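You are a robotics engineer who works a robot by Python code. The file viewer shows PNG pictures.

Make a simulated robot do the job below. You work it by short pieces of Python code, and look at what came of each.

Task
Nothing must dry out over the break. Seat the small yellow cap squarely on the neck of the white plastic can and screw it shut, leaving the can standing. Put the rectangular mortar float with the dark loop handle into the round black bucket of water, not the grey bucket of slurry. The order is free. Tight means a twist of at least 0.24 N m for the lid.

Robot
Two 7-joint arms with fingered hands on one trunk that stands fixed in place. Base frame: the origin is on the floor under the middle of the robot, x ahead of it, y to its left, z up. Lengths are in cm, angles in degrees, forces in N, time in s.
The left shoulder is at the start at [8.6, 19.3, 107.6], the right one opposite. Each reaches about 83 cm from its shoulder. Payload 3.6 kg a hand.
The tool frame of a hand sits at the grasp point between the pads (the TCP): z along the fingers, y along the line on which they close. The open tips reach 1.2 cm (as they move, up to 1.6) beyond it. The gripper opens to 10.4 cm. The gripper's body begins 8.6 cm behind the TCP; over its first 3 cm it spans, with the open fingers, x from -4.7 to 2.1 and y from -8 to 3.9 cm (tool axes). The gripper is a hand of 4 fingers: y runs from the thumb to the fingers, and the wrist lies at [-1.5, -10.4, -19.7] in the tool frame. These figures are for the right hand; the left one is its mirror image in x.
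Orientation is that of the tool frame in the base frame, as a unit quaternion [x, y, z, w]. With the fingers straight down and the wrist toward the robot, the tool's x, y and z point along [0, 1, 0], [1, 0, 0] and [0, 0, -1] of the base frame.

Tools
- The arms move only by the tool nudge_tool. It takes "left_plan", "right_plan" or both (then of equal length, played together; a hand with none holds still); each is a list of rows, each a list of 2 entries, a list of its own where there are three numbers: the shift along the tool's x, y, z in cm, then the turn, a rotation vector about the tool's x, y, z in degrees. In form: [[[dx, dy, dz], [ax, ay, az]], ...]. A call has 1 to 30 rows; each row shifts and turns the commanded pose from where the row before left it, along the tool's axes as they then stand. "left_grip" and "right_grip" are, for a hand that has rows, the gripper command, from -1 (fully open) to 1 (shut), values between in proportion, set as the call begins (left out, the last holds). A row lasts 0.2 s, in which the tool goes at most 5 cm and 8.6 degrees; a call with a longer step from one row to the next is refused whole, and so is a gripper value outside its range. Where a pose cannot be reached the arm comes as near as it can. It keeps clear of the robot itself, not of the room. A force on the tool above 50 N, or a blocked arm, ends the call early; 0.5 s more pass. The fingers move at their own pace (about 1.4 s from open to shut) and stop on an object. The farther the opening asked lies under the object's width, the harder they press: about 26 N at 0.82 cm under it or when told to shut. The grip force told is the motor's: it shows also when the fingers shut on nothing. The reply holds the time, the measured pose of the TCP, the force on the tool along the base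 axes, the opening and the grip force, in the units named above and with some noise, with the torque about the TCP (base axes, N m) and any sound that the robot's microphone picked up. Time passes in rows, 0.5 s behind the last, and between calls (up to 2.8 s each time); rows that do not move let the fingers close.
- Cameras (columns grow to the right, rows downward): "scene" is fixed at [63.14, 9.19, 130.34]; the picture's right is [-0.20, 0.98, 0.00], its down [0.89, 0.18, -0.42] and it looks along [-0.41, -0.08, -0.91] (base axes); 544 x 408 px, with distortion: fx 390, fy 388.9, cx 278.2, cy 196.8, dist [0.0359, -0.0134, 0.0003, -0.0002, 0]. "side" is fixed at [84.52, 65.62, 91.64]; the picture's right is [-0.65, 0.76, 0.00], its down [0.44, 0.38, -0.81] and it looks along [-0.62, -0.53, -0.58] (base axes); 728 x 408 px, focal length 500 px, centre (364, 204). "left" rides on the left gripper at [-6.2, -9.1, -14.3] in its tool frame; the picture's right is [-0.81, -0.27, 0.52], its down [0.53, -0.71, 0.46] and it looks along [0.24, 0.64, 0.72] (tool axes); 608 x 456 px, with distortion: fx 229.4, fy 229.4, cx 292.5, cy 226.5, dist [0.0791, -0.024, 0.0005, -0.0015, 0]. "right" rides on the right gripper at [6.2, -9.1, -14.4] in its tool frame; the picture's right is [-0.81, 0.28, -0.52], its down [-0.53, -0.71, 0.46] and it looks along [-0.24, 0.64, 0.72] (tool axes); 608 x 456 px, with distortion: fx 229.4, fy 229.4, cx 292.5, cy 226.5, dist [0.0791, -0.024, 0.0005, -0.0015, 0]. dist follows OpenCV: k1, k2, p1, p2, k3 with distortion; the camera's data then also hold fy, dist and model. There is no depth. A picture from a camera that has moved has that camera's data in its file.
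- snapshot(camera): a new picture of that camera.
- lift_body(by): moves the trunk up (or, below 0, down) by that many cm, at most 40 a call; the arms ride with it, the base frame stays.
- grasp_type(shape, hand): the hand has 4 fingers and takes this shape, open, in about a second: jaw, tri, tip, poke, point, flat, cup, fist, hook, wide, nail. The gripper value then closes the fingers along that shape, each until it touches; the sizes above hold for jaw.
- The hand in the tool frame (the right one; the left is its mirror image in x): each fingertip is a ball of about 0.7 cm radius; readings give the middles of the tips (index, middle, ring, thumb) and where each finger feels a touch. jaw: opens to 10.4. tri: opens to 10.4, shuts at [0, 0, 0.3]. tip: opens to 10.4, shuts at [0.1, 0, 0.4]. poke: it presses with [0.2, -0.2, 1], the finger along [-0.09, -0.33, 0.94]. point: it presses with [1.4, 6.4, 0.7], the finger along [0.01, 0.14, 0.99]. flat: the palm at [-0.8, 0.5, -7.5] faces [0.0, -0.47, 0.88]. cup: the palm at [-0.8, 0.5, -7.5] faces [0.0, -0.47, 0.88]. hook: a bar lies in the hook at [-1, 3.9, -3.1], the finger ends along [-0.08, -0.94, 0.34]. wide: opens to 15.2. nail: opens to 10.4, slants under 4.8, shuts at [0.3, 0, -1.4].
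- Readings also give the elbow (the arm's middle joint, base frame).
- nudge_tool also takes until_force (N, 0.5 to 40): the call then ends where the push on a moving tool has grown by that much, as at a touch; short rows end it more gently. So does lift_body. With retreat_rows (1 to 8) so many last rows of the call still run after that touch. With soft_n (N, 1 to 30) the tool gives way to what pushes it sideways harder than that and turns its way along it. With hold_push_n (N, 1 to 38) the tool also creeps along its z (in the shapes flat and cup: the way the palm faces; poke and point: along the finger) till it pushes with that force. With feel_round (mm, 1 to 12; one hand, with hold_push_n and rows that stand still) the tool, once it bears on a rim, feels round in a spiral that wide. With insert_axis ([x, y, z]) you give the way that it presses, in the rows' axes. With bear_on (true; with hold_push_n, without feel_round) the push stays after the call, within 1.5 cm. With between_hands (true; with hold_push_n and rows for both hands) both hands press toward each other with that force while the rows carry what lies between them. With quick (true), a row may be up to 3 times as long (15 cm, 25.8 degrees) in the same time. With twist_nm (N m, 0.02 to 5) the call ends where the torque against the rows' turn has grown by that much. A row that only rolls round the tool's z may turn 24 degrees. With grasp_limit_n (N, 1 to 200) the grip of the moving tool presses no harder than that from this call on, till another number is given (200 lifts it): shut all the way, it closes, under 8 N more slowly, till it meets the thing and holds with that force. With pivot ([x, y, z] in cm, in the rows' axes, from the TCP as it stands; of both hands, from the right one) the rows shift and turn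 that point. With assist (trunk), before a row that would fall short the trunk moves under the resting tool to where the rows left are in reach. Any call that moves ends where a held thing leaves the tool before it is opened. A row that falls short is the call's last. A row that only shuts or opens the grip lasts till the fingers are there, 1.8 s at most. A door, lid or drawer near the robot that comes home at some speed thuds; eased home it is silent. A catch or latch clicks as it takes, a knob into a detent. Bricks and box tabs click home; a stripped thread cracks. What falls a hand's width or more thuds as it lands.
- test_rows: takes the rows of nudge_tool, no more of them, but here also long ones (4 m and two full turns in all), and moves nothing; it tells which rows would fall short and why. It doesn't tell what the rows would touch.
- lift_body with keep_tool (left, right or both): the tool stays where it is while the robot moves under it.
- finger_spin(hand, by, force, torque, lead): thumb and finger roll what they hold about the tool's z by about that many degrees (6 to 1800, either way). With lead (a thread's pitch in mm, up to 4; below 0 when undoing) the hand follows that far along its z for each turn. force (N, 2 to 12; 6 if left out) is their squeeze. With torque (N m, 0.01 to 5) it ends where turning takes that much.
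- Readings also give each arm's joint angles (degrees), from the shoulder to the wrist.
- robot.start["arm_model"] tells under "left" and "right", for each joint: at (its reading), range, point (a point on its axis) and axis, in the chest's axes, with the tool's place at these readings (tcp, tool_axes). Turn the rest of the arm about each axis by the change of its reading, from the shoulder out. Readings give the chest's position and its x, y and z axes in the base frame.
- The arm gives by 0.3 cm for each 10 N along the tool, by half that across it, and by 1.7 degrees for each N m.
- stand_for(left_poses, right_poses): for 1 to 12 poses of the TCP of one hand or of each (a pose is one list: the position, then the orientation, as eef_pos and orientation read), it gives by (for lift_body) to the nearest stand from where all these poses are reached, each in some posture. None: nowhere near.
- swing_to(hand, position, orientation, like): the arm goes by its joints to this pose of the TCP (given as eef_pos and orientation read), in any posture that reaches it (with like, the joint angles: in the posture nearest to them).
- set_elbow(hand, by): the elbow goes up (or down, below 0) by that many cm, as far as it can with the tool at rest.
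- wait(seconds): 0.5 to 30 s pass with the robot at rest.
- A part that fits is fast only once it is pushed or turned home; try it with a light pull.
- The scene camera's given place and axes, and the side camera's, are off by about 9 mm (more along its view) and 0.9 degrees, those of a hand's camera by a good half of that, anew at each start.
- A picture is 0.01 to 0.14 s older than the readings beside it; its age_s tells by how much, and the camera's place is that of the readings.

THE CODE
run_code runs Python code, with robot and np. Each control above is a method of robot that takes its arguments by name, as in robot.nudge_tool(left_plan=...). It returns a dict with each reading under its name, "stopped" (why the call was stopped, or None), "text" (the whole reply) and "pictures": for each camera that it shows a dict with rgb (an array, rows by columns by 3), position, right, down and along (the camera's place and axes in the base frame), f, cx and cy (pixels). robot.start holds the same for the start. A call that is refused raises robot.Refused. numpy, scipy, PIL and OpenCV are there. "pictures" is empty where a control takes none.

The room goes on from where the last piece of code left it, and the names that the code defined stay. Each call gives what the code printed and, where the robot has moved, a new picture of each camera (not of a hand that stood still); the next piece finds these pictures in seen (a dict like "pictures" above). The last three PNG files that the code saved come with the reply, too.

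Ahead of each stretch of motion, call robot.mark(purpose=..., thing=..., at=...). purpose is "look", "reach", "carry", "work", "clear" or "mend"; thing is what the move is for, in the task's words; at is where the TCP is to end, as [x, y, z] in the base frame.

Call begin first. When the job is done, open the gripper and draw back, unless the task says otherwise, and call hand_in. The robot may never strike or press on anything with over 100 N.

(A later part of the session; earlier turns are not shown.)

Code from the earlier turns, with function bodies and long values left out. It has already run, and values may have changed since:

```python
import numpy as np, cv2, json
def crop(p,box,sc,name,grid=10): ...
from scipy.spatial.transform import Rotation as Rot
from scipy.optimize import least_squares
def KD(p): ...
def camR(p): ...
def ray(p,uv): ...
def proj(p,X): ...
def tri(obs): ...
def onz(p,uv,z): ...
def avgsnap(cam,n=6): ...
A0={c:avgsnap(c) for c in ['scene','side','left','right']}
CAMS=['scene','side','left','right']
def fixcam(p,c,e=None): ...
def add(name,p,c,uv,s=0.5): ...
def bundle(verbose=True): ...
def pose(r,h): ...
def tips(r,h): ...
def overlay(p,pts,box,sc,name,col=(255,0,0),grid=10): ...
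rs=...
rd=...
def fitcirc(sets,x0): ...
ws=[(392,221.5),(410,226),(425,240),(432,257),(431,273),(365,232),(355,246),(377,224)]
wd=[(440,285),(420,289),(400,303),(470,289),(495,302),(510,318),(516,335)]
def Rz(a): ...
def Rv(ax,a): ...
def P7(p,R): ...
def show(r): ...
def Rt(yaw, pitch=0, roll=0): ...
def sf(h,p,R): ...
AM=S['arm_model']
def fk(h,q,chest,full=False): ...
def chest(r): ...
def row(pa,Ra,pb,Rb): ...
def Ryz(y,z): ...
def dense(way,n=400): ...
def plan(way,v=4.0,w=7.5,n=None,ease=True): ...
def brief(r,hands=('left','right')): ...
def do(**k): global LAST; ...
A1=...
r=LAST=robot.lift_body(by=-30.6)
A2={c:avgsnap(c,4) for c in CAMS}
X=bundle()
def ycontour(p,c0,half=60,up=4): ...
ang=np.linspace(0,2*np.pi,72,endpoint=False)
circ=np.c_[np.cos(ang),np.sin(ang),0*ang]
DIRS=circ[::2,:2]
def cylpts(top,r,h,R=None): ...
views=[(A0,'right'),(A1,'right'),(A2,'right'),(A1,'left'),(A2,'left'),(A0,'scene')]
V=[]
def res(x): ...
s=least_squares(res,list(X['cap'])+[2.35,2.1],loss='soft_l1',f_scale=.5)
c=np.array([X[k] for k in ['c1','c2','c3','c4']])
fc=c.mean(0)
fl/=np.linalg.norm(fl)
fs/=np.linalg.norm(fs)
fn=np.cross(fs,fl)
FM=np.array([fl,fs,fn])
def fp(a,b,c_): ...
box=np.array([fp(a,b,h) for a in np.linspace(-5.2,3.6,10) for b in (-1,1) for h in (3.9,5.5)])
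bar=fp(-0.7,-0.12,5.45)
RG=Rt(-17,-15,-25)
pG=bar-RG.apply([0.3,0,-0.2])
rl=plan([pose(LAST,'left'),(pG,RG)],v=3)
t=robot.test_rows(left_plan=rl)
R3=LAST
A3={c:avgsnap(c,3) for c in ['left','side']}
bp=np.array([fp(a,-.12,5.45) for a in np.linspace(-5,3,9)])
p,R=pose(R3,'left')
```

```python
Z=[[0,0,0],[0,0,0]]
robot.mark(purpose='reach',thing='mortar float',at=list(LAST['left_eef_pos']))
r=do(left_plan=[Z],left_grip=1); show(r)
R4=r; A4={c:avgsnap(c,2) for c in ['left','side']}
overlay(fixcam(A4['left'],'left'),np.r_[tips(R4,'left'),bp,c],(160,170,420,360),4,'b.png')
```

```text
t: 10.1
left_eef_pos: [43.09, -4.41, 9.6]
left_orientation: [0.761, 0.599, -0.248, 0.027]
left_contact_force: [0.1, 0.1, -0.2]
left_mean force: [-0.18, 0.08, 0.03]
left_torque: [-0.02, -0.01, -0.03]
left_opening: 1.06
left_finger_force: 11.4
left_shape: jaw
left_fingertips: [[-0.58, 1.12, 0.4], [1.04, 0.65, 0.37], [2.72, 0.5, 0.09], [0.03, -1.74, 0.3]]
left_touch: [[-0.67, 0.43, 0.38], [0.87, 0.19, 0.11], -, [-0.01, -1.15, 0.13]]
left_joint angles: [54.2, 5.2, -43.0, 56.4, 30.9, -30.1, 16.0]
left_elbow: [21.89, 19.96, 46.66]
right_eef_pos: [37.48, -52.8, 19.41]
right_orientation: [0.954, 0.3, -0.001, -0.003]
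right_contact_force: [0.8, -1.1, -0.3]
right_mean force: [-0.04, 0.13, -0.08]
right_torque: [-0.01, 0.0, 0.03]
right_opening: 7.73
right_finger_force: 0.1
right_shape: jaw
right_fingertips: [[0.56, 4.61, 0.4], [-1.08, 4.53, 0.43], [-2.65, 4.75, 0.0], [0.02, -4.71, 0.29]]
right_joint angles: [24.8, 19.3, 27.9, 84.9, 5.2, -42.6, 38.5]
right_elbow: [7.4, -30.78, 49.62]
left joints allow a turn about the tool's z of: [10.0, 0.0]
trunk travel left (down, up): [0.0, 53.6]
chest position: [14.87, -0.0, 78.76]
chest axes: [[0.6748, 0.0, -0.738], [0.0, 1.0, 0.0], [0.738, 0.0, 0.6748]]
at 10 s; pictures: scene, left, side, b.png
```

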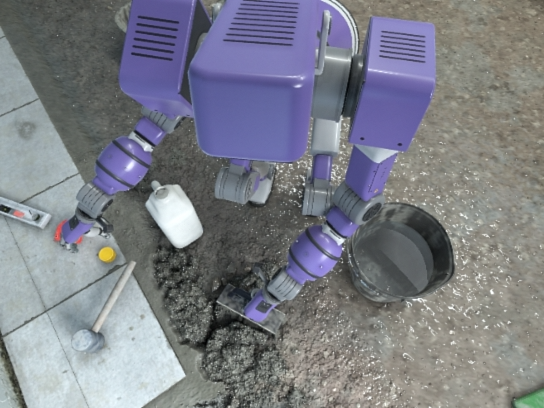

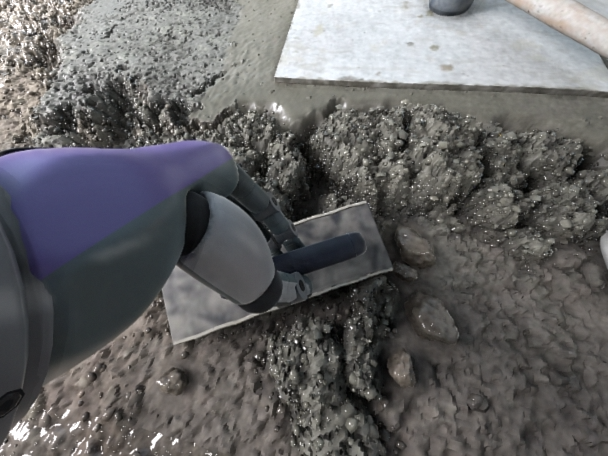

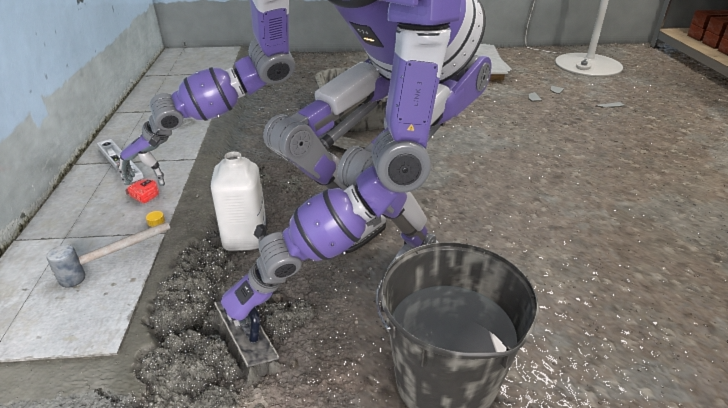

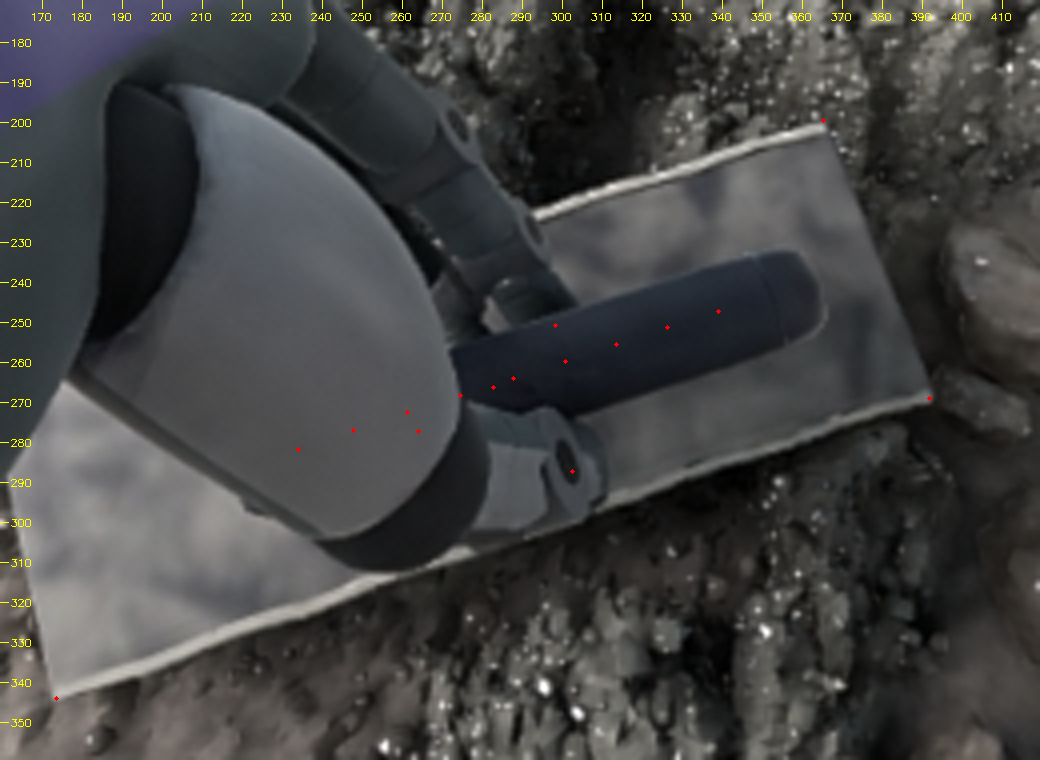

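```python
F={c_:fixcam(A0[c_],c_) for c_ in CAMS}
rs2=[q for q in rs if q[0]<438 or q[1]<230]
rim,_=fitcirc([(F['scene'],rs2),(F['side'],[q for q in rd if q[0]<512])],[27,37,26,14]); print('rim',rim,_)
wat,_=fitcirc([(F['scene'],ws),(F['side'],wd)],[27,37,16,12]); print('water',wat,_)
BC=(rim[:2]+wat[:2])/2
pg,Rg=pose(R4,'left'); ct=Rg.inv().apply(c-pg); print(ct)
Rfl=Rot.from_matrix(np.array([fs,fl,fn]).T)  # x=short,y=long,z=normal
Rrel=Rfl.inv()*Rg
handpts=np.array([[-6.2,-9.1,-14.3],[-8,-9.1,-14.3],[-7,-11,-15.5],[4.7,7.4,-3],[-2.4,7.4,-3],[4.7,3.9,-9],[4.7,-8,-11],[-2.4,-8,-11],[1.5,-10.4,-19.7],[5.5,-7,-15],[0,-6.8,-2]])
def rin(z): return 9.7+(np.minimum(z,26)-.5)*3.3/25.5
def bucketpose(az,tilt,rl_,zlow,shift):
    Rf=Rz(az)*Rot.from_euler('x',tilt,degrees=True)*Rot.from_euler('y',rl_,degrees=True)
    R=Rf*Rrel; cc=R.apply(ct); m=cc.mean(0)
    p=np.r_[BC-m[:2]+Rz(az).apply([0,shift,0])[:2],zlow-cc[:,2].min()]
    return p,R
for az in [-17,0,20]:
  for tilt in [30,35]:
    p,R=bucketpose(az,tilt,-4,1.2,0.5)
    cc=p+R.apply(ct); hp=p+R.apply(handpts)
    print(az,tilt,p,'corner clr',rin(cc[:,2])-np.linalg.norm(cc[:,:2]-BC,axis=1),cc[:,2],'hand',rin(hp[:,2])-np.linalg.norm(hp[:,:2]-BC,axis=1),hp[:,2], sf('left',p,R))
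print('knee',tri([(fixcam(A3['side'],'side'),(279,137)),(fixcam(A2['scene'],'scene'),(236,187))]))
```

```text
rim [24.28 35.98 25.84 13.95] 0.2730501247115721
water [24.68 36.3  16.77 11.5 ] 0.19029070612527652
[[-7.22  6.1   6.  ]
 [-5.58  0.05  9.61]
 [13.31  0.05  0.62]
 [11.9   6.16 -2.68]]
-17 30 [22.84 33.12 10.65] corner clr [0.43 0.63 0.93 1.03] [ 1.81  1.2  11.82 12.15] hand [ 0.88 -0.83 -0.53  4.24  2.32  6.02  8.63  4.29  7.62 11.37  3.89] [26.46 26.22 28.21 11.   10.06 17.84 24.46 23.53 32.88 27.78 15.21] 0.0
-17 35 [22.75 32.81 11.06] corner clr [0.86 1.1  1.57 1.7 ] [ 1.78  1.2  13.35 13.68] hand [-0.78 -2.51 -2.32  4.51  2.23  6.35  8.07  2.92  5.46 10.4   3.43] [26.05 25.66 27.68 11.94 10.41 18.67 25.01 23.48 33.06 28.4  15.45] 0.0
0 30 [23.8  32.77 10.65] corner clr [0.43 0.63 0.93 1.03] [ 1.81  1.2  11.82 12.15] hand [ 0.88 -0.83 -0.53  4.24  2.32  6.02  8.63  4.29  7.62 11.37  3.89] [26.46 26.22 28.21 11.   10.06 17.84 24.46 23.53 32.88 27.78 15.21] 0.0
0 35 [23.8  32.45 11.06] corner clr [0.86 1.1  1.57 1.7 ] [ 1.78  1.2  13.35 13.68] hand [-0.78 -2.51 -2.32  4.51  2.23  6.35  8.07  2.92  5.46 10.4   3.43] [26.05 25.66 27.68 11.94 10.41 18.67 25.01 23.48 33.06 28.4  15.45] 0.0
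20 30 [24.99 32.74 10.65] corner clr [0.43 0.63 0.93 1.03] [ 1.81  1.2  11.82 12.15] hand [ 0.88 -0.83 -0.53  4.24  2.32  6.02  8.63  4.29  7.62 11.37  3.89] [26.46 26.22 28.21 11.   10.06 17.84 24.46 23.53 32.88 27.78 15.21] 0.0
20 35 [25.1  32.44 11.06] corner clr [0.86 1.1  1.57 1.7 ] [ 1.78  1.2  13.35 13.68] hand [-0.78 -2.51 -2.32  4.51  2.23  6.35  8.07  2.92  5.46 10.4   3.43] [26.05 25.66 27.68 11.94 10.41 18.67 25.01 23.48 33.06 28.4  15.45] 0.0
knee (array([ 22.96, -10.37,  41.48]), [[4.1, -1.8], [-2.4, 3.0]])
at 10 s; pictures: scene, side
```

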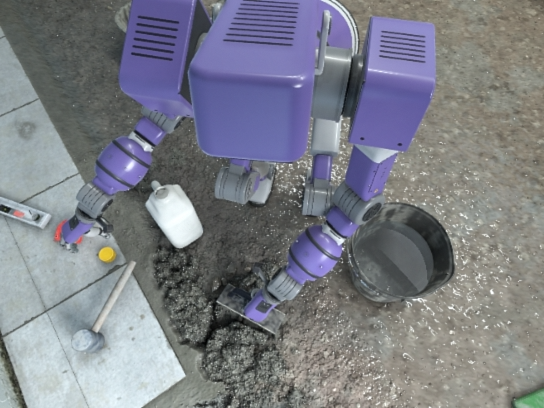

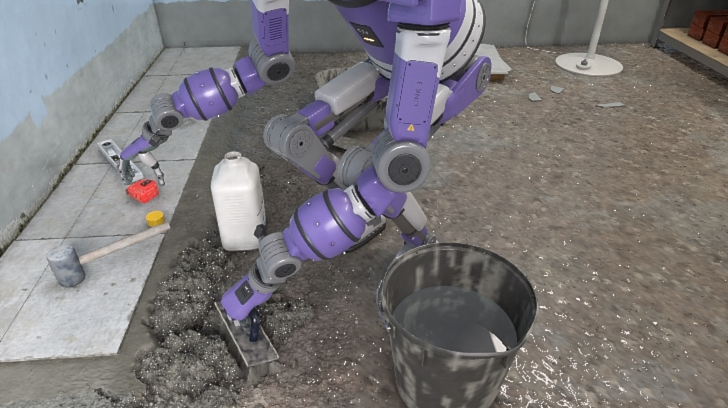

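```python
def fpose(az,tilt,rl_,ctr):
    Rf=Rz(az)*Rot.from_euler('x',tilt,degrees=True)*Rot.from_euler('y',rl_,degrees=True)
    R=Rf*Rrel; return np.array(ctr,float)-R.apply(ct).mean(0),R
print(Rfl.as_euler('ZXY',degrees=True))
az=0
w1=(pg+[0.6,0.8,10],Rg)
w2=fpose(-8,0,-8,[44,14,28.5])
w3=fpose(az,0,-4,[36,32,30])
w4=fpose(az,2,-4,[BC[0]+.3,BC[1]+.2,27.5])
w5=fpose(az,16,-4,[BC[0],BC[1]+.3,17])
w6=fpose(az,24,-4,[BC[0],BC[1]+.5,11])
w7=fpose(az,24,-4,[BC[0],BC[1]+.5,5.8])
def clr(way):
    ps,Rs=dense(way,60); out=[]
    edge=np.array([ct[i]+(ct[(i+1)%4]-ct[i])*k for i in range(4) for k in np.linspace(0,1,8,endpoint=False)])
    def dist(q):
        rr_=np.linalg.norm(q[:,:2]-BC,axis=1); z=q[:,2]
        dw=np.maximum(rin(z)-rr_,rr_-rin(z)-1.3); return np.where(z>26,np.hypot(np.maximum(dw,0),z-26),dw).min()
    return np.array([[dist(p+R.apply(edge)),dist(p+R.apply(handpts))] for p,R in zip(ps,Rs)]).T
print(np.round(clr([w2,w3,w4,w5,w6,w7]),1))
a=plan([(pg,Rg),w1,w2],v=3.5); b=plan([w2,w3,w4,w5,w6],v=4); cc_=[row(*w6,*w7)]
print(len(a),len(b))
show(robot.test_rows(left_plan=(a+b+cc_)))
```

```text
[-16.93  -0.17 -17.01]
[[ 6.9  6.2  5.5  5.   4.4  4.   3.7  3.5  3.4  3.4  3.5  3.5  3.6  3.6  3.6  3.7  3.7  3.7  3.7  3.7  3.7  3.7  3.7  3.6  3.5  3.3  3.2  3.1  3.
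   3.   2.9  2.8  2.7  2.5  2.4  2.3  2.1  1.9  1.7  1.6  1.6  1.5  1.5  1.4  1.2  1.1  1.1  1.   0.9  0.9  0.9  0.9  0.8  0.7  0.6  0.5  0.4  0.2
   0.1  0. ]
 [16.4 16.  15.5 15.2 14.8 14.6 14.3 13.8 13.2 12.6 12.  11.5 10.9 10.4  9.9  9.5  9.   8.6  8.3  7.9  7.6  7.4  7.1  6.8  6.5  6.3  6.1  6.   6.
   6.1  6.3  6.5  6.7  6.8  6.7  6.6  6.3  6.1  5.8  5.6  5.3  5.   4.8  4.7  4.5  4.3  4.1  4.   3.9  3.7  3.6  3.4  3.3  3.1  3.   2.9  2.8  2.7
   2.   1.4]]
11 14
every row is in reach
left fingertips at the last pose, as now bent (base frame): [[25.0, 33.0, 9.4], [24.3, 34.6, 9.6], [24.1, 36.1, 10.0], [22.4, 33.0, 10.7]]
at 10 s; pictures: scene, side
```

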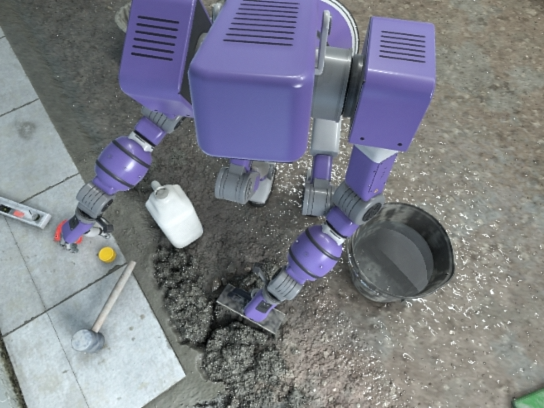

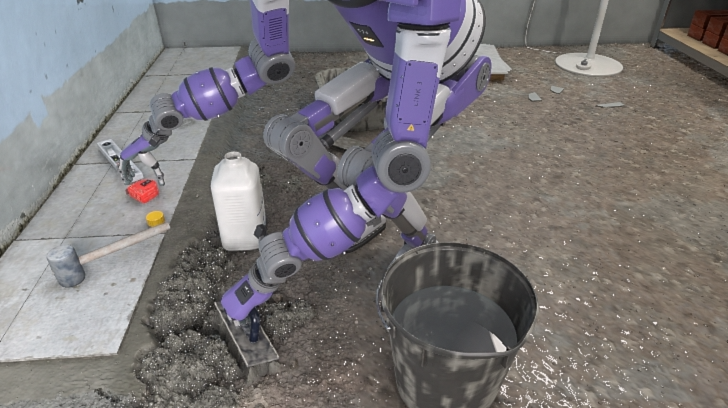

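```python
a=plan([(pg,Rg),w1,w2],v=3.2)
robot.mark(purpose='carry',thing='mortar float',at=w7[0].tolist())
r=do(left_plan=a); show(r); R5=r
A5={c_:avgsnap(c_,2) for c_ in ['left','side','scene']}
p,R=pose(r,'left')
ring=np.r_[rim[:2],rim[2]]+circ*rim[3]
overlay(fixcam(A5['left'],'left'),np.r_[p+R.apply(ct),ring],(0,100,460,456),2,'a.png',grid=20)
overlay(fixcam(A5['side'],'side'),np.r_[p+R.apply(ct),ring],(190,180,560,408),3,'b.png',grid=20)
```

```text
t: 13.0
left_eef_pos: [43.3, 12.86, 33.7]
left_orientation: [0.693, 0.658, -0.294, -0.016]
left_contact_force: [-0.6, 0.5, -1.5]
left_torque: [-0.01, 0.01, 0.0]
left_opening: 0.0
left_finger_force: 26.1
left_shape: jaw
left_fingertips: [[-0.63, 0.54, 0.37], [1.17, -0.28, 0.07], [2.67, -0.29, -0.18], [-0.03, -0.2, -0.15]]
left_touch: [[-0.86, 0.96, -1.4], -, [3.46, 1.32, -2.38], [-0.13, -0.32, -0.91]]
left_joint angles: [43.0, 36.3, -19.6, 119.5, 44.6, -77.3, 36.5]
left_elbow: [16.91, 37.14, 51.61]
right_eef_pos: [37.48, -52.79, 19.4]
right_orientation: [0.954, 0.3, -0.001, -0.003]
right_contact_force: [0.7, -0.1, 0.3]
right_torque: [0.02, 0.0, 0.01]
right_opening: 7.73
right_finger_force: 0.1
right_shape: jaw
right_fingertips: [[0.56, 4.61, 0.4], [-1.08, 4.53, 0.43], [-2.65, 4.75, 0.0], [0.02, -4.71, 0.29]]
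right_joint angles: [24.9, 19.3, 27.8, 84.9, 5.1, -42.5, 38.5]
right_elbow: [7.25, -31.05, 49.56]
left joints allow a turn about the tool's z of: [200.0, -130.0]
trunk travel left (down, up): [0.0, 53.6]
chest position: [14.87, -0.0, 78.79]
chest axes: [[0.6746, 0.0, -0.7381], [0.0, 1.0, 0.0], [0.7381, 0.0, 0.6746]]
at 13 s; pictures: scene, left, side, a.png, b.png
```

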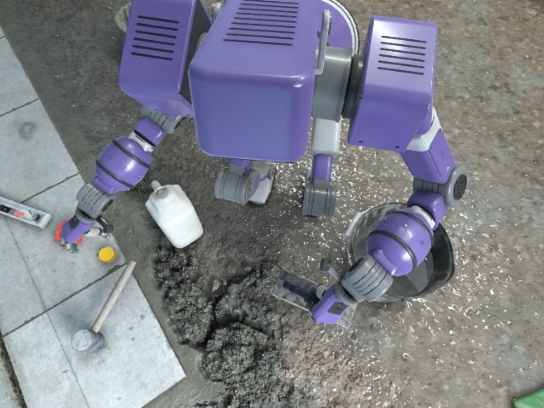

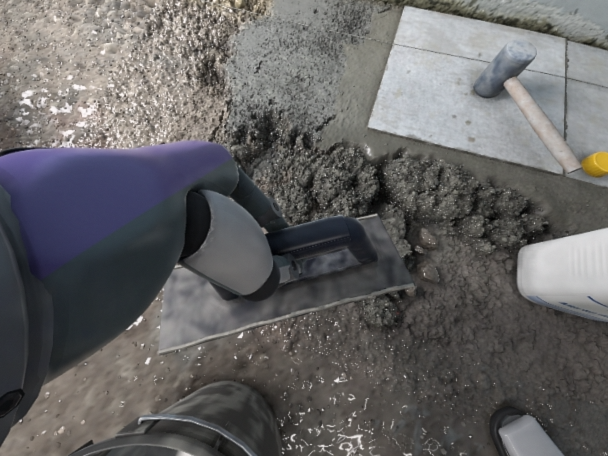

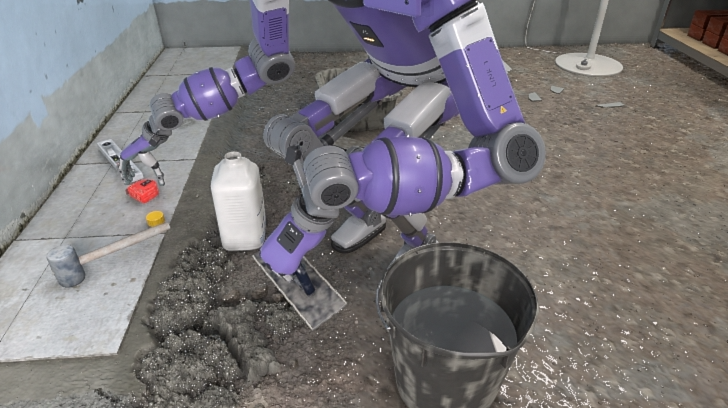

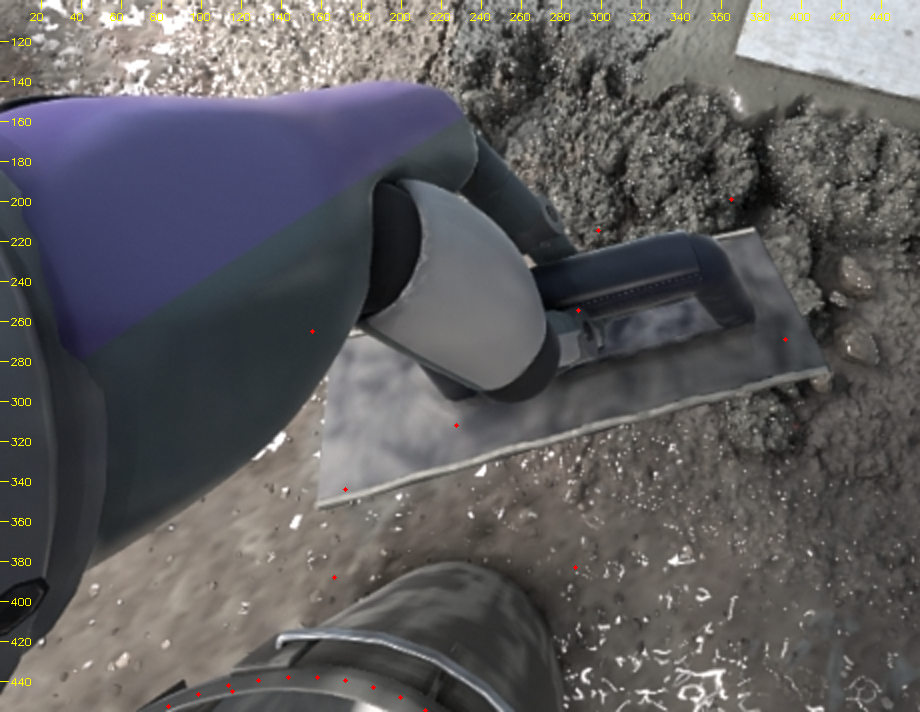

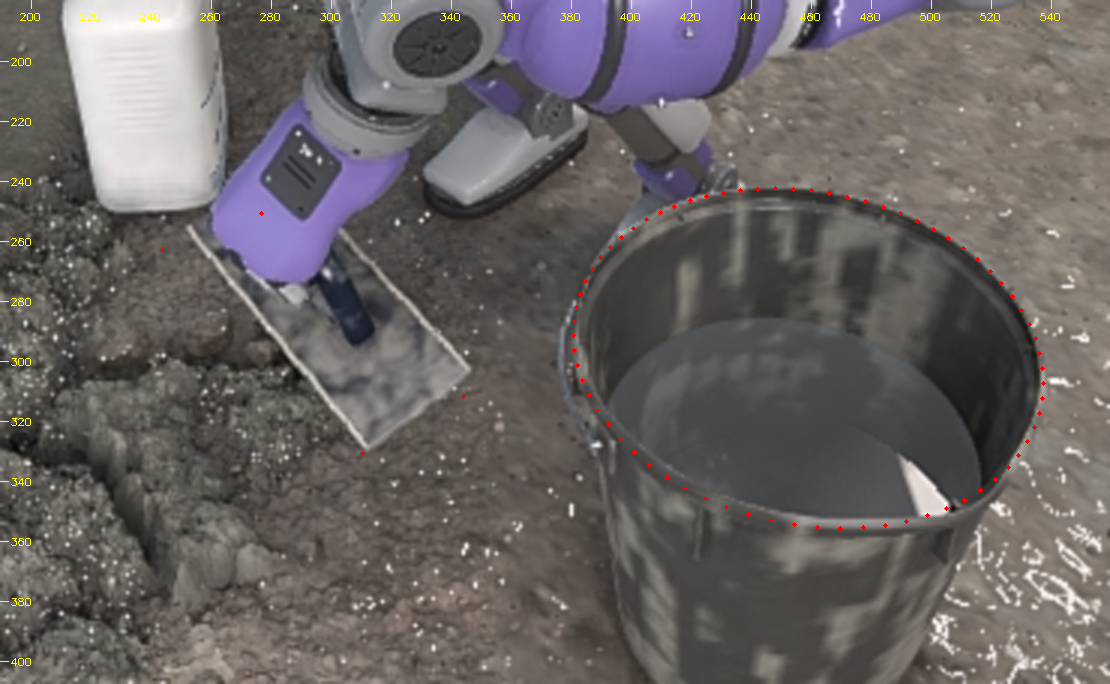

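```python
cl=Rfl.inv().apply(c-fc)
def fitfloat(obs,p0,R0_):
    def res(x):
        pts=x[:3]+(Rot.from_rotvec(x[3:])*R0_).apply(cl)
        return np.concatenate([proj(p,pts[i])[0]-uv for p,i,uv in obs])
    s=least_squares(res,np.r_[p0,0,0,0]); print('res',s.fun); return s.x[:3],Rot.from_rotvec(s.x[3:])*R0_
pl5,sd5=fixcam(A5['left'],'left'),fixcam(A5['side'],'side')
p5,R5_=pose(R5,'left')
pf,Rf5=fitfloat([(pl5,0,(376.5,214)),(pl5,1,(414,285.5)),(pl5,2,(158.5,352)),(sd5,0,(252.2,255.5)),(sd5,2,(346.5,302.8)),(sd5,3,(312.2,329.2))],(p5+R5_.apply(ct)).mean(0),R5_*Rrel.inv())
print(pf,Rf5.as_euler('ZXY',degrees=True))
ct=R5_.inv().apply(pf+Rf5.apply(cl)-p5); Rrel=Rf5.inv()*R5_; print(ct, 'bar in tool',R5_.inv().apply(pf+Rf5.apply([0,-.7,5.45])-p5))
for tilt in [20,24,28]:
  for rl_ in [0,8]:
    w7=fpose(0,tilt,rl_,[BC[0],BC[1]+.5,1.2+10.5*np.sin(np.radians(tilt))+3.6*np.sin(np.radians(rl_))]); p,R=w7
    cc=p+R.apply(ct); hp=p+R.apply(handpts)
    print(tilt,rl_,p,'corner clr',rin(cc[:,2])-np.linalg.norm(cc[:,:2]-BC,axis=1),cc[:,2],'hand',rin(hp[:,2])-np.linalg.norm(hp[:,:2]-BC,axis=1),hp[:3,2])
```

```text
res [ 0.36 -0.4   0.17  0.76 -0.19  1.15 -1.41  1.12 -1.21  0.25 -0.98  1.07]
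[43.46 14.09 29.55] [-12.22  -2.68  13.94]
[[-7.33  4.37  6.64]
 [-6.27 -2.7   7.74]
 [12.68 -0.99 -0.97]
 [11.84  6.01 -1.76]] bar in tool [-0.03  0.67 -1.73]
20 0 [23.6  33.93  8.05] corner clr [-0.22 -0.24 -0.13 -0.3 ] [1.3  1.12 8.44 8.31] hand [1.64 0.38 0.06 3.79 3.08 6.74 3.9  3.75 4.19 5.24 3.17] [23.79 23.89 25.28]
20 8 [24.16 33.9   8.63] corner clr [-0.05 -0.26  0.17 -0.44] [1.32 2.09 9.4  8.35] hand [3.19 1.7  1.79 3.22 2.41 5.64 6.06 5.49 7.41 7.56 4.16] [25.02 25.08 26.71]
24 0 [23.6  33.71  8.54] corner clr [0.03 0.03 0.31 0.13] [1.3  1.12 9.79 9.68] hand [ 0.61 -0.74 -1.01  4.08  2.97  7.4   4.21  3.14  3.91  5.85  3.06] [23.79 23.77 25.21]
24 8 [24.16 33.67  9.11] corner clr [ 0.23 -0.03  0.63 -0.04] [ 1.34  2.08 10.74  9.73] hand [1.95 0.4  0.49 3.49 2.36 6.2  6.39 4.67 6.86 8.34 3.98] [25.01 24.95 26.62]
28 0 [23.6  33.5   8.98] corner clr [0.32 0.33 0.78 0.6 ] [ 1.3   1.12 11.1  11.  ] hand [-0.43 -1.86 -2.11  4.36  2.85  7.97  4.38  2.47  3.34  6.22  2.93] [23.69 23.54 25.03]
28 8 [24.16 33.46  9.56] corner clr [0.55 0.24 1.14 0.4 ] [ 1.35  2.07 12.03 11.07] hand [ 0.71 -0.87 -0.8   3.74  2.3   6.69  6.5   3.8   5.91  8.74  3.77] [24.88 24.69 26.41]
at 13 s; pictures: none, as the robot has not moved
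```

```python
w2=pose(LAST,'left')
w3=fpose(-4,0,11,[36,31.5,31])
w4=fpose(0,4,9,[BC[0]+.3,BC[1]+.2,28.5])
w5=fpose(0,16,8,[BC[0],BC[1]+.3,19])
w6=fpose(0,22,8,[BC[0],BC[1]+.5,12])
w7=fpose(0,22,8,[BC[0],BC[1]+.5,5.6])
print(np.round(clr([w2,w3,w4,w5,w6,w7]),1))
b=plan([w2,w3,w4,w5,w6],v=3.3,w=6)
t=robot.test_rows(left_plan=b+[row(*w6,*w7)]); show(t); print(len(b),w6[0],w7[0])
if 'every row' in t['text']:
    robot.mark(purpose='carry',thing='mortar float',at=w7[0].tolist())
    r=do(left_plan=b); show(r); R6=r
```

```text
[[ 7.8  7.3  6.8  6.4  6.1  5.8  5.6  5.4  5.3  5.3  5.2  5.2  5.1  5.1  5.   5.   4.9  4.8  4.8  4.6  4.4  4.3  4.3  4.2  4.1  3.9  3.7  3.4  3.2
   2.9  2.7  2.6  2.6  2.5  2.4  2.2  2.2  1.9  1.7  1.6  1.6  1.5  1.4  1.3  1.3  1.2  1.1  1.   1.   0.9  0.8  0.7  0.6  0.5  0.4  0.2  0.1 -0.
  -0.1 -0.3]
 [16.5 16.  15.5 15.1 14.7 14.3 14.  13.8 13.6 13.3 12.7 12.2 11.7 11.2 10.7 10.3  9.9  9.5  9.1  8.8  8.5  8.2  7.9  7.6  7.3  7.1  7.   6.9  6.9
   7.   7.1  7.2  7.3  7.2  7.1  6.8  6.4  6.   5.7  5.4  5.1  4.8  4.6  4.4  4.3  4.2  4.   3.9  3.7  3.6  3.5  3.3  3.2  3.1  3.   2.9  2.1  1.5
   1.2  1. ]]
every row is in reach
left fingertips at the last pose, as now bent (base frame): [[24.4, 33.3, 8.4], [23.4, 34.9, 8.9], [23.2, 36.4, 9.2], [23.8, 33.8, 9.1]]
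17 [24.16 33.78 15.24] [24.16 33.78  8.84]
t: 16.8
left_eef_pos: [23.58, 33.76, 15.26]
left_orientation: [0.63, 0.766, -0.101, -0.083]
left_contact_force: [-0.5, -0.3, -0.9]
left_torque: [-0.01, -0.01, -0.01]
left_opening: 0.0
left_finger_force: 25.7
left_shape: jaw
left_fingertips: [[-0.55, 0.69, 0.41], [1.17, -0.28, 0.07], [2.67, -0.29, -0.18], [0.09, -0.14, -0.01]]
left_touch: [[-0.76, 0.99, -1.56], -, [3.49, 1.31, -2.36], [-0.14, -0.2, -0.9]]
left_joint angles: [0.2, 18.1, 11.3, 100.0, 23.4, -34.2, 3.4]
left_elbow: [-3.65, 29.75, 55.15]
right_eef_pos: [37.48, -52.79, 19.4]
right_orientation: [0.954, 0.3, -0.001, -0.003]
right_contact_force: [-0.2, 0.2, 0.5]
right_torque: [0.0, -0.01, 0.01]
right_opening: 7.73
right_finger_force: 0.1
right_shape: jaw
right_fingertips: [[0.56, 4.61, 0.4], [-1.08, 4.53, 0.43], [-2.65, 4.75, 0.0], [0.02, -4.71, 0.29]]
right_joint angles: [24.7, 19.3, 27.9, 85.2, 5.2, -42.8, 38.5]
right_elbow: [7.39, -30.86, 49.36]
left joints allow a turn about the tool's z of: [30.0, -20.0]
trunk travel left (down, up): [0.0, 53.6]
chest position: [14.87, 0.03, 78.73]
chest axes: [[0.6754, 0.0, -0.7374], [0.0, 1.0, 0.0], [0.7374, 0.0, 0.6754]]
at 17 s; pictures: scene, left, side
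```

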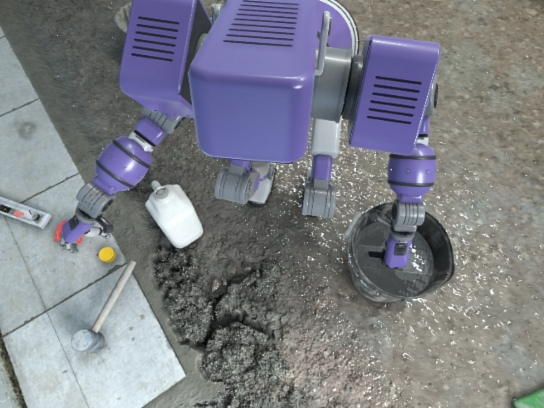

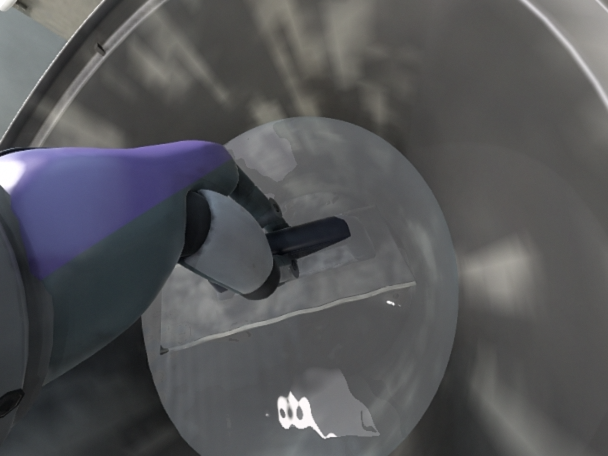

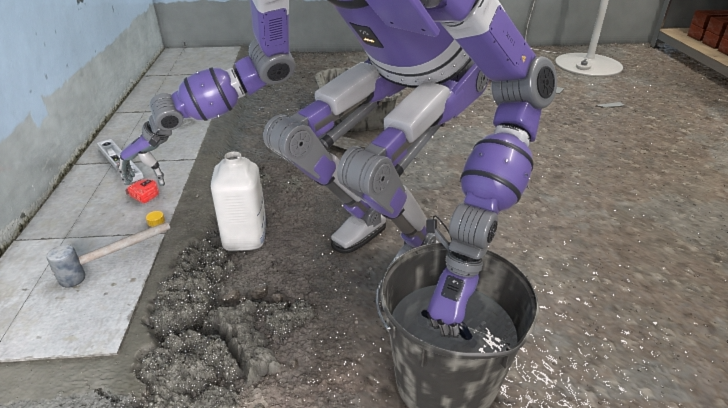

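```python
pl6=fixcam(seen['left'],'left')
wl=[(310,116.5),(260,126),(230,146),(360,127),(400,155),(435,197),(455,245),(458,290),(452,345),(436,400),(412,445),(142,330),(150,380),(170,425),(190,450)]
def res(x): return np.array([np.linalg.norm(onz(pl6,uv,wat[2])[:2]-x[:2])-x[2] for uv in wl])
s=least_squares(res,[24,36,11.5]); print(s.x,s.fun)
p,R=pose(LAST,'left'); cc=p+R.apply(ct); print(cc,cc.mean(0))
overlay(pl6,np.r_[cc,np.r_[wat[:3]]+circ*wat[3],ring],(0,0,608,456),2,'a.png',grid=0)
```

```text
[24.17 35.64 11.59] [ 0.17  0.12 -0.38  0.13 -0.01  0.04  0.05 -0.1  -0.16 -0.07  0.09  0.02  0.08  0.05 -0.03]
[[27.45 27.05  7.72]
 [20.27 26.72  8.49]
 [20.44 46.07 16.45]
 [27.43 46.59 15.4 ]] [23.9  36.61 12.01]
at 17 s; pictures: a.png
```

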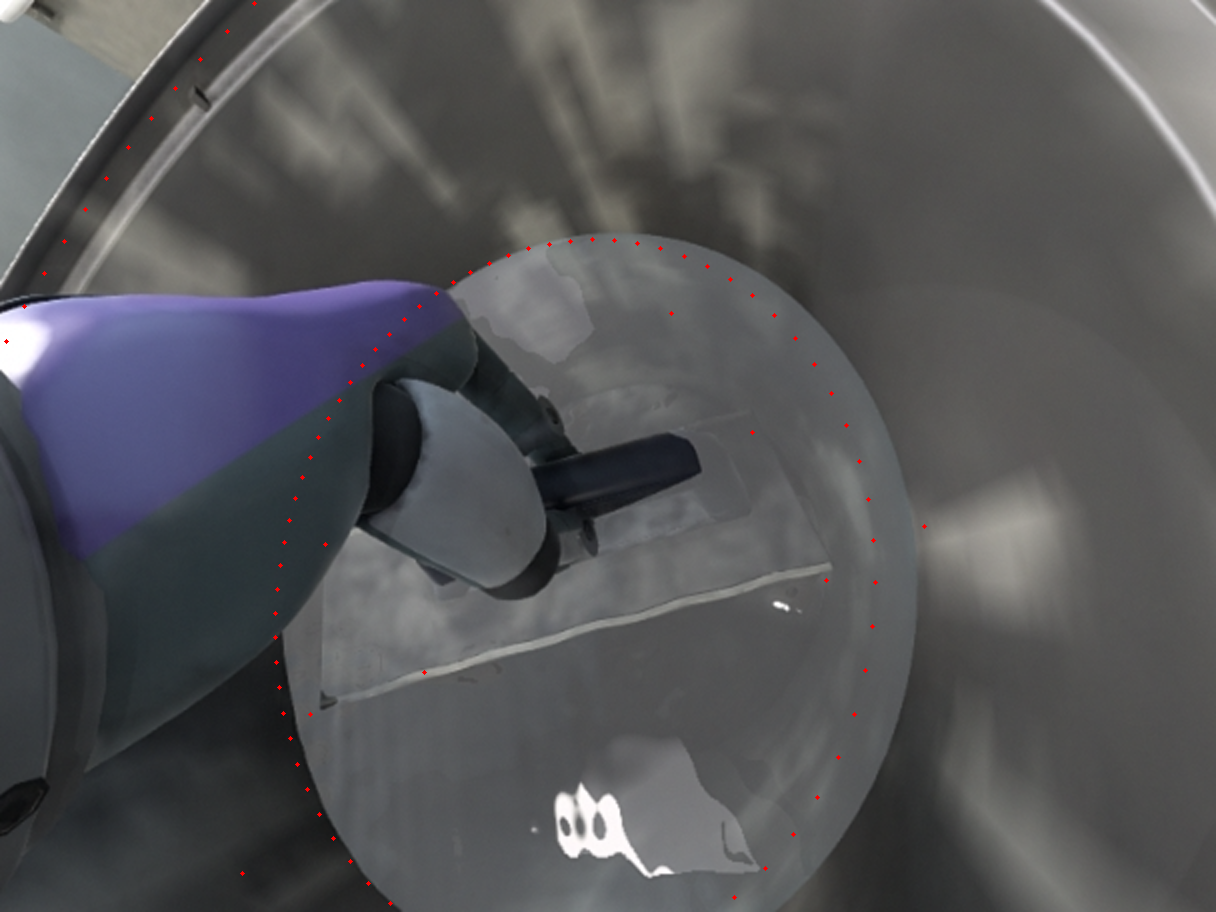

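```python
p,R=pose(LAST,'left')
steps=[[.15,-.2,-1],[.15,-.2,-1]]+[[0,0,-.8]]*6
rows=[[R.inv().apply(s_).tolist(),[0,0,0]] for s_ in steps]
robot.mark(purpose='carry',thing='mortar float',at=(p+np.sum(steps,0)).tolist())
r=do(left_plan=rows,until_force=2.5); show(r); R7=r
```

```text
t: 19.9
left_eef_pos: [24.23, 33.38, 8.66]
left_orientation: [0.628, 0.767, -0.1, -0.082]
left_contact_force: [0.9, 0.9, 1.0]
left_torque: [0.04, -0.02, 0.03]
left_opening: 0.0
left_finger_force: 18.5
left_shape: jaw
left_fingertips: [[-0.55, 0.69, 0.41], [1.15, -0.3, 0.2], [2.71, -0.26, -0.09], [0.02, -0.31, 0.17]]
left_touch: [[-0.85, 0.92, -1.43], -, [3.53, 1.29, -2.41], [0.04, -0.38, -0.63]]
left_joint angles: [9.8, 17.8, 5.8, 81.8, 24.4, -24.6, 0.4]
left_elbow: [0.39, 29.07, 52.21]
right_eef_pos: [37.48, -52.79, 19.41]
right_orientation: [0.954, 0.3, -0.001, -0.003]
right_contact_force: [0.2, 0.1, 0.0]
right_torque: [0.0, 0.0, -0.04]
right_opening: 7.73
right_finger_force: 0.0
right_shape: jaw
right_fingertips: [[0.56, 4.61, 0.4], [-1.08, 4.53, 0.43], [-2.65, 4.75, 0.0], [0.02, -4.71, 0.29]]
right_joint angles: [24.7, 19.3, 27.9, 85.2, 5.2, -42.8, 38.5]
right_elbow: [7.39, -30.86, 49.36]
left joints allow a turn about the tool's z of: [20.0, -10.0]
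trunk travel left (down, up): [0.0, 53.6]
chest position: [14.87, 0.03, 78.73]
chest axes: [[0.6754, 0.0, -0.7374], [0.0, 1.0, 0.0], [0.7374, 0.0, 0.6754]]
at 20 s; pictures: scene, left, side
```

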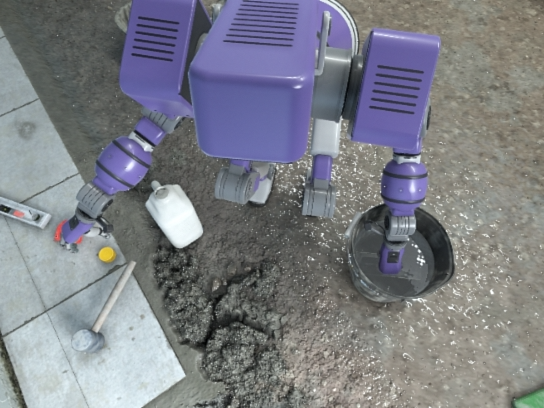

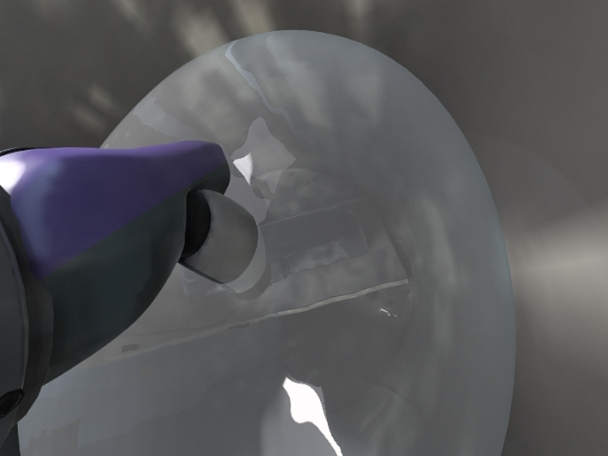

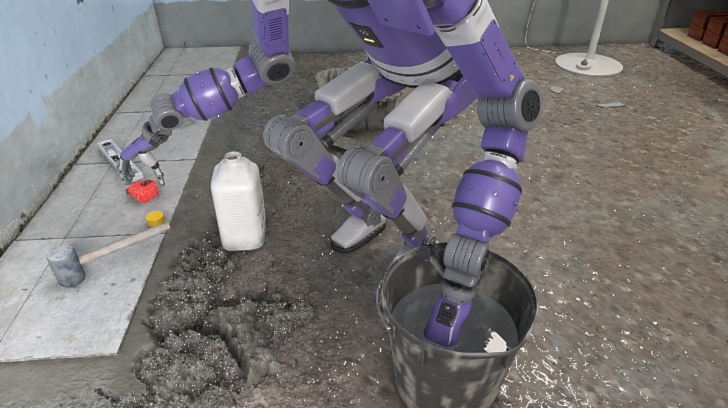

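```python
p,R=pose(LAST,'left')
up=plan([(p,R),(p+[0,.5,8],R),(np.array([25.5,36,31]),R*Rot.from_euler('y',-10,degrees=True))],v=3.5)
t=robot.test_rows(left_plan=up); show(t)
if 'every row' in t['text']:
    robot.mark(purpose='clear',thing='mortar float',at=[25.5,36,31])
    r=do(left_plan=[Z],left_grip=-0.15); show(r)
    if 'left_touch' not in r or all(x is None or x=='-' for x in r['left_touch']):
        r=do(left_plan=up); show(r)
```

```text
every row is in reach
left fingertips at the last pose, as now bent (base frame): [[26.1, 35.4, 30.5], [24.9, 37.0, 30.6], [24.6, 38.5, 30.6], [25.2, 35.9, 30.9]]
t: 21.2
left_eef_pos: [24.23, 33.35, 8.61]
left_orientation: [0.628, 0.767, -0.1, -0.082]
left_contact_force: [-0.1, -0.2, 1.6]
left_mean force: [0.1, 0.38, 1.21]
left_torque: [-0.02, -0.01, 0.02]
left_opening: 6.61
left_finger_force: 0.0
left_shape: jaw
left_fingertips: [[-0.59, 3.73, 0.46], [1.12, 3.67, 0.43], [2.81, 3.77, -0.04], [-0.01, -4.5, 0.32]]
left_joint angles: [9.8, 17.8, 5.8, 81.6, 24.4, -24.5, 0.4]
left_elbow: [0.39, 29.07, 52.21]
right_eef_pos: [37.48, -52.8, 19.4]
right_orientation: [0.954, 0.3, -0.001, -0.003]
right_contact_force: [0.2, -0.3, 0.6]
right_mean force: [0.03, 0.03, 0.07]
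right_torque: [-0.03, 0.06, -0.03]
right_opening: 7.73
right_finger_force: 0.0
right_shape: jaw
right_fingertips: [[0.56, 4.61, 0.4], [-1.08, 4.53, 0.43], [-2.65, 4.75, 0.0], [0.02, -4.71, 0.29]]
right_joint angles: [24.7, 19.3, 27.9, 85.2, 5.2, -42.8, 38.5]
right_elbow: [7.39, -30.86, 49.36]
left joints allow a turn about the tool's z of: [20.0, -10.0]
trunk travel left (down, up): [0.0, 53.6]
chest position: [14.87, 0.03, 78.73]
chest axes: [[0.6755, 0.0, -0.7374], [0.0, 1.0, 0.0], [0.7374, 0.0, 0.6755]]
t: 23.4
left_eef_pos: [25.41, 35.77, 31.09]
left_orientation: [0.616, 0.772, -0.154, -0.015]
left_contact_force: [0.3, -0.2, 0.5]
left_torque: [-0.03, -0.04, 0.01]
left_opening: 6.14
left_finger_force: 0.2
left_shape: jaw
left_fingertips: [[-0.59, 3.73, 0.46], [1.12, 3.67, 0.43], [2.81, 3.77, -0.04], [-0.02, -3.86, 0.3]]
left_joint angles: [-17.3, 28.7, 30.2, 126.1, 49.0, -47.6, 7.8]
left_elbow: [-6.83, 35.6, 63.94]
right_eef_pos: [37.47, -52.79, 19.41]
right_orientation: [0.954, 0.3, -0.001, -0.003]
right_contact_force: [0.7, 0.6, 0.9]
right_torque: [0.0, 0.02, -0.03]
right_opening: 7.73
right_finger_force: 0.0
right_shape: jaw
right_fingertips: [[0.56, 4.61, 0.4], [-1.08, 4.53, 0.43], [-2.65, 4.75, 0.0], [0.02, -4.71, 0.29]]
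right_joint angles: [24.9, 19.3, 27.9, 84.9, 5.1, -42.5, 38.5]
right_elbow: [7.39, -30.86, 49.36]
left joints allow a turn about the tool's z of: [210.0, -80.0]
trunk travel left (down, up): [0.0, 53.6]
chest position: [14.88, -0.11, 78.83]
chest axes: [[0.6748, 0.0, -0.738], [0.0, 1.0, 0.0], [0.738, 0.0, 0.6748]]
at 24 s; pictures: scene, left, side
```

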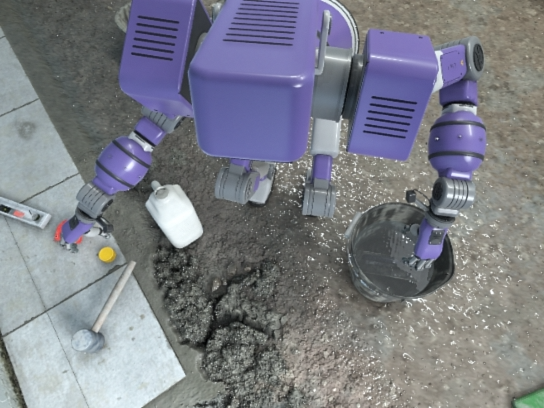

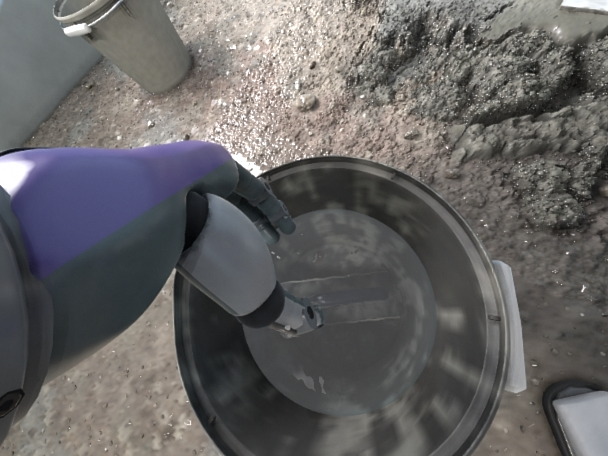

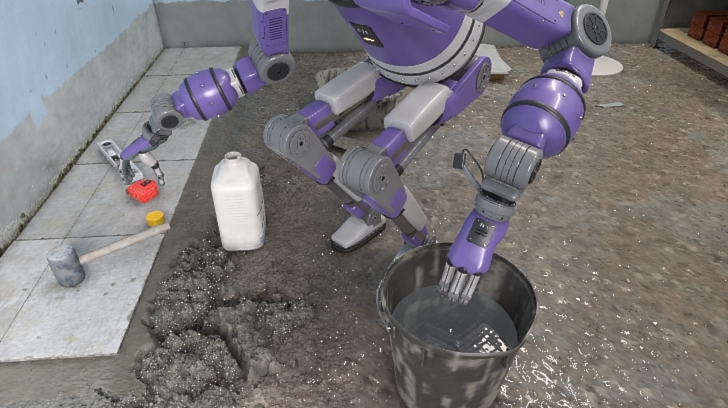

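```python
robot.mark(purpose='reach',thing='small yellow cap',at=[37.7,-53.05,7.3])
r=LAST=robot.grasp_type(shape='tri',hand='right'); brief(r,['right']); print(r['right_fingertips'])
def ik(h,p,R,q0,ch,reg=0.02):
    lo=np.array([a[0] for a in AM[h]['range']])+1; hi=np.array([a[1] for a in AM[h]['range']])-1
    def res(q):
        pp,RR_=fk(h,q,ch); return np.r_[pp-p,np.degrees((RR_*R.inv()).as_rotvec())*.3,(q-q0)*reg*np.array([1,1,1,1,.5,.5,.2])]
    s=least_squares(res,np.clip(q0,lo+.01,hi-.01),bounds=(lo,hi)); return s.x,np.linalg.norm(s.fun[:6])
def chest_at(by):
    k=by/30.6; cp=np.array([14.87,0,78.8])*(1-k)+np.array([6.89,0,108.62])*k
    return cp,Rot.from_euler('y',47.6*(1-k)+33.95*k,degrees=True).as_matrix()
for by in [12,18]:
    ch=chest_at(by); q0=np.array(r['right_joint angles'])
    qm,_=ik('right',np.array([21.1,-34.3,28.]),Rt(-55),q0,ch,0.002)
    for ys in [range(-55,190,30),range(-55,-240,-30)]:
        q=qm
        for y in ys:
            for yy in np.linspace(y-np.sign(ys.step)*30,y,4)[1:] if y!=-55 else [y]:
                q,e=ik('right',np.array([21.1,-34.3,28.]),Rt(yy),q,ch,0.005)
            print(by,y,np.round(q),round(e,2),np.round(fk('right',q,ch,True)[2][3]))
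```

```text
t 24.8 stopped None
right [37.48, -52.8, 19.41] [0.954, 0.3, -0.001, -0.003] F [-0.2, -0.7, 0.8] T [-0.04, -0.03, 0.01] open 9.71 ff 0.0 q [24.9, 19.3, 27.9, 84.9, 5.1, -42.6, 38.5]
[[0.98, 5.8, 0.3], [-0.86, 5.92, 0.47], [-2.52, -0.72, -5.2], [0.04, -5.84, 0.18]]
12 -55 [ -3.  -6.  19. 103. -27. -31.  60.] 0.0 [ -7. -17.  65.]
12 -25 [ -9.   8.  14. 100.   1. -16.  26.] 0.0 [ -9. -24.  68.]
12 5 [-11.  35.  -1.  95.  21.  -3.  10.] 0.0 [ -6. -37.  71.]
12 35 [ -2.  57. -23.  89.   1.  11.  26.] 0.0 [  2. -45.  74.]
12 65 [ 11.  63. -34.  83. -37.  25.  47.] 0.0 [  7. -46.  74.]
12 95 [ 21.  61. -37.  80. -65.  43.  50.] 0.0 [  9. -46.  73.]
12 125 [ 29.  58. -39.  80. -87.  60.  44.] 0.0 [ 11. -45.  71.]
12 155 [  35.   54.  -41.   84. -106.   74.   35.] 0.0 [ 13. -43.  69.]
12 185 [  36.   51.  -45.   89. -126.   84.   22.] 0.0 [ 13. -42.  68.]
12 -55 [ -3.  -6.  19. 103. -27. -31.  60.] 0.0 [ -7. -17.  65.]
12 -85 [  4. -10.  18. 103. -38. -53.  86.] 0.0 [ -4. -15.  63.]
12 -115 [ 13. -11.  19. 100. -38. -75. 106.] 0.0 [  0. -14.  61.]
12 -145 [ 21.  -8.  23.  95. -30. -93. 125.] 0.0 [  5. -16.  59.]
12 -175 [  28.   -4.   29.   89.  -18. -105.  145.] 0.0 [  8. -18.  58.]
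12 -205 [  32.   -0.   36.   84.   -2. -111.  167.] 0.0 [ 10. -21.  58.]
12 -235 [  45.   -7.   65.   80.  -12. -112.  171.] 0.0 [ 16. -18.  58.]
18 -55 [  4.  -7.  22.  86. -35. -23.  65.] 0.0 [ -4. -17.  68.]
18 -25 [-1.  9. 11. 83. -9. -9. 35.] 0.0 [ -6. -25.  70.]
18 5 [-1. 32. -9. 78. -5.  3. 35.] 0.0 [ -3. -36.  73.]
18 35 [  7.  45. -23.  71. -29.  19.  48.] 0.0 [  2. -40.  74.]
18 65 [ 17.  47. -29.  64. -53.  36.  50.] 0.0 [  6. -41.  74.]
18 95 [ 27.  47. -33.  60. -73.  53.  44.] 0.0 [  9. -41.  73.]
18 125 [ 34.  44. -36.  59. -93.  66.  34.] 0.0 [ 12. -40.  71.]
18 155 [  38.   42.  -40.   63. -112.   75.   24.] 0.0 [ 13. -39.  70.]
18 185 [  38.   39.  -44.   69. -131.   81.   13.] 0.0 [ 13. -38.  70.]
18 -55 [  4.  -7.  22.  86. -35. -23.  65.] 0.0 [ -4. -17.  68.]
18 -85 [ 10. -10.  22.  85. -45. -45.  92.] 0.0 [ -1. -15.  67.]
18 -115 [ 19. -11.  23.  82. -43. -66. 111.] 0.0 [  3. -15.  65.]
18 -145 [ 27.  -8.  26.  76. -34. -82. 129.] 0.0 [  7. -16.  64.]
18 -175 [ 34.  -3.  31.  69. -20. -93. 148.] 0.0 [ 11. -19.  64.]
18 -205 [ 37.   2.  37.  63.  -5. -98. 168.] 0.0 [ 13. -22.  64.]
18 -235 [ 49.  -2.  71.  59. -18. -97. 171.] 0.0 [ 18. -21.  64.]
at 25 s; pictures: scene, right, side
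```

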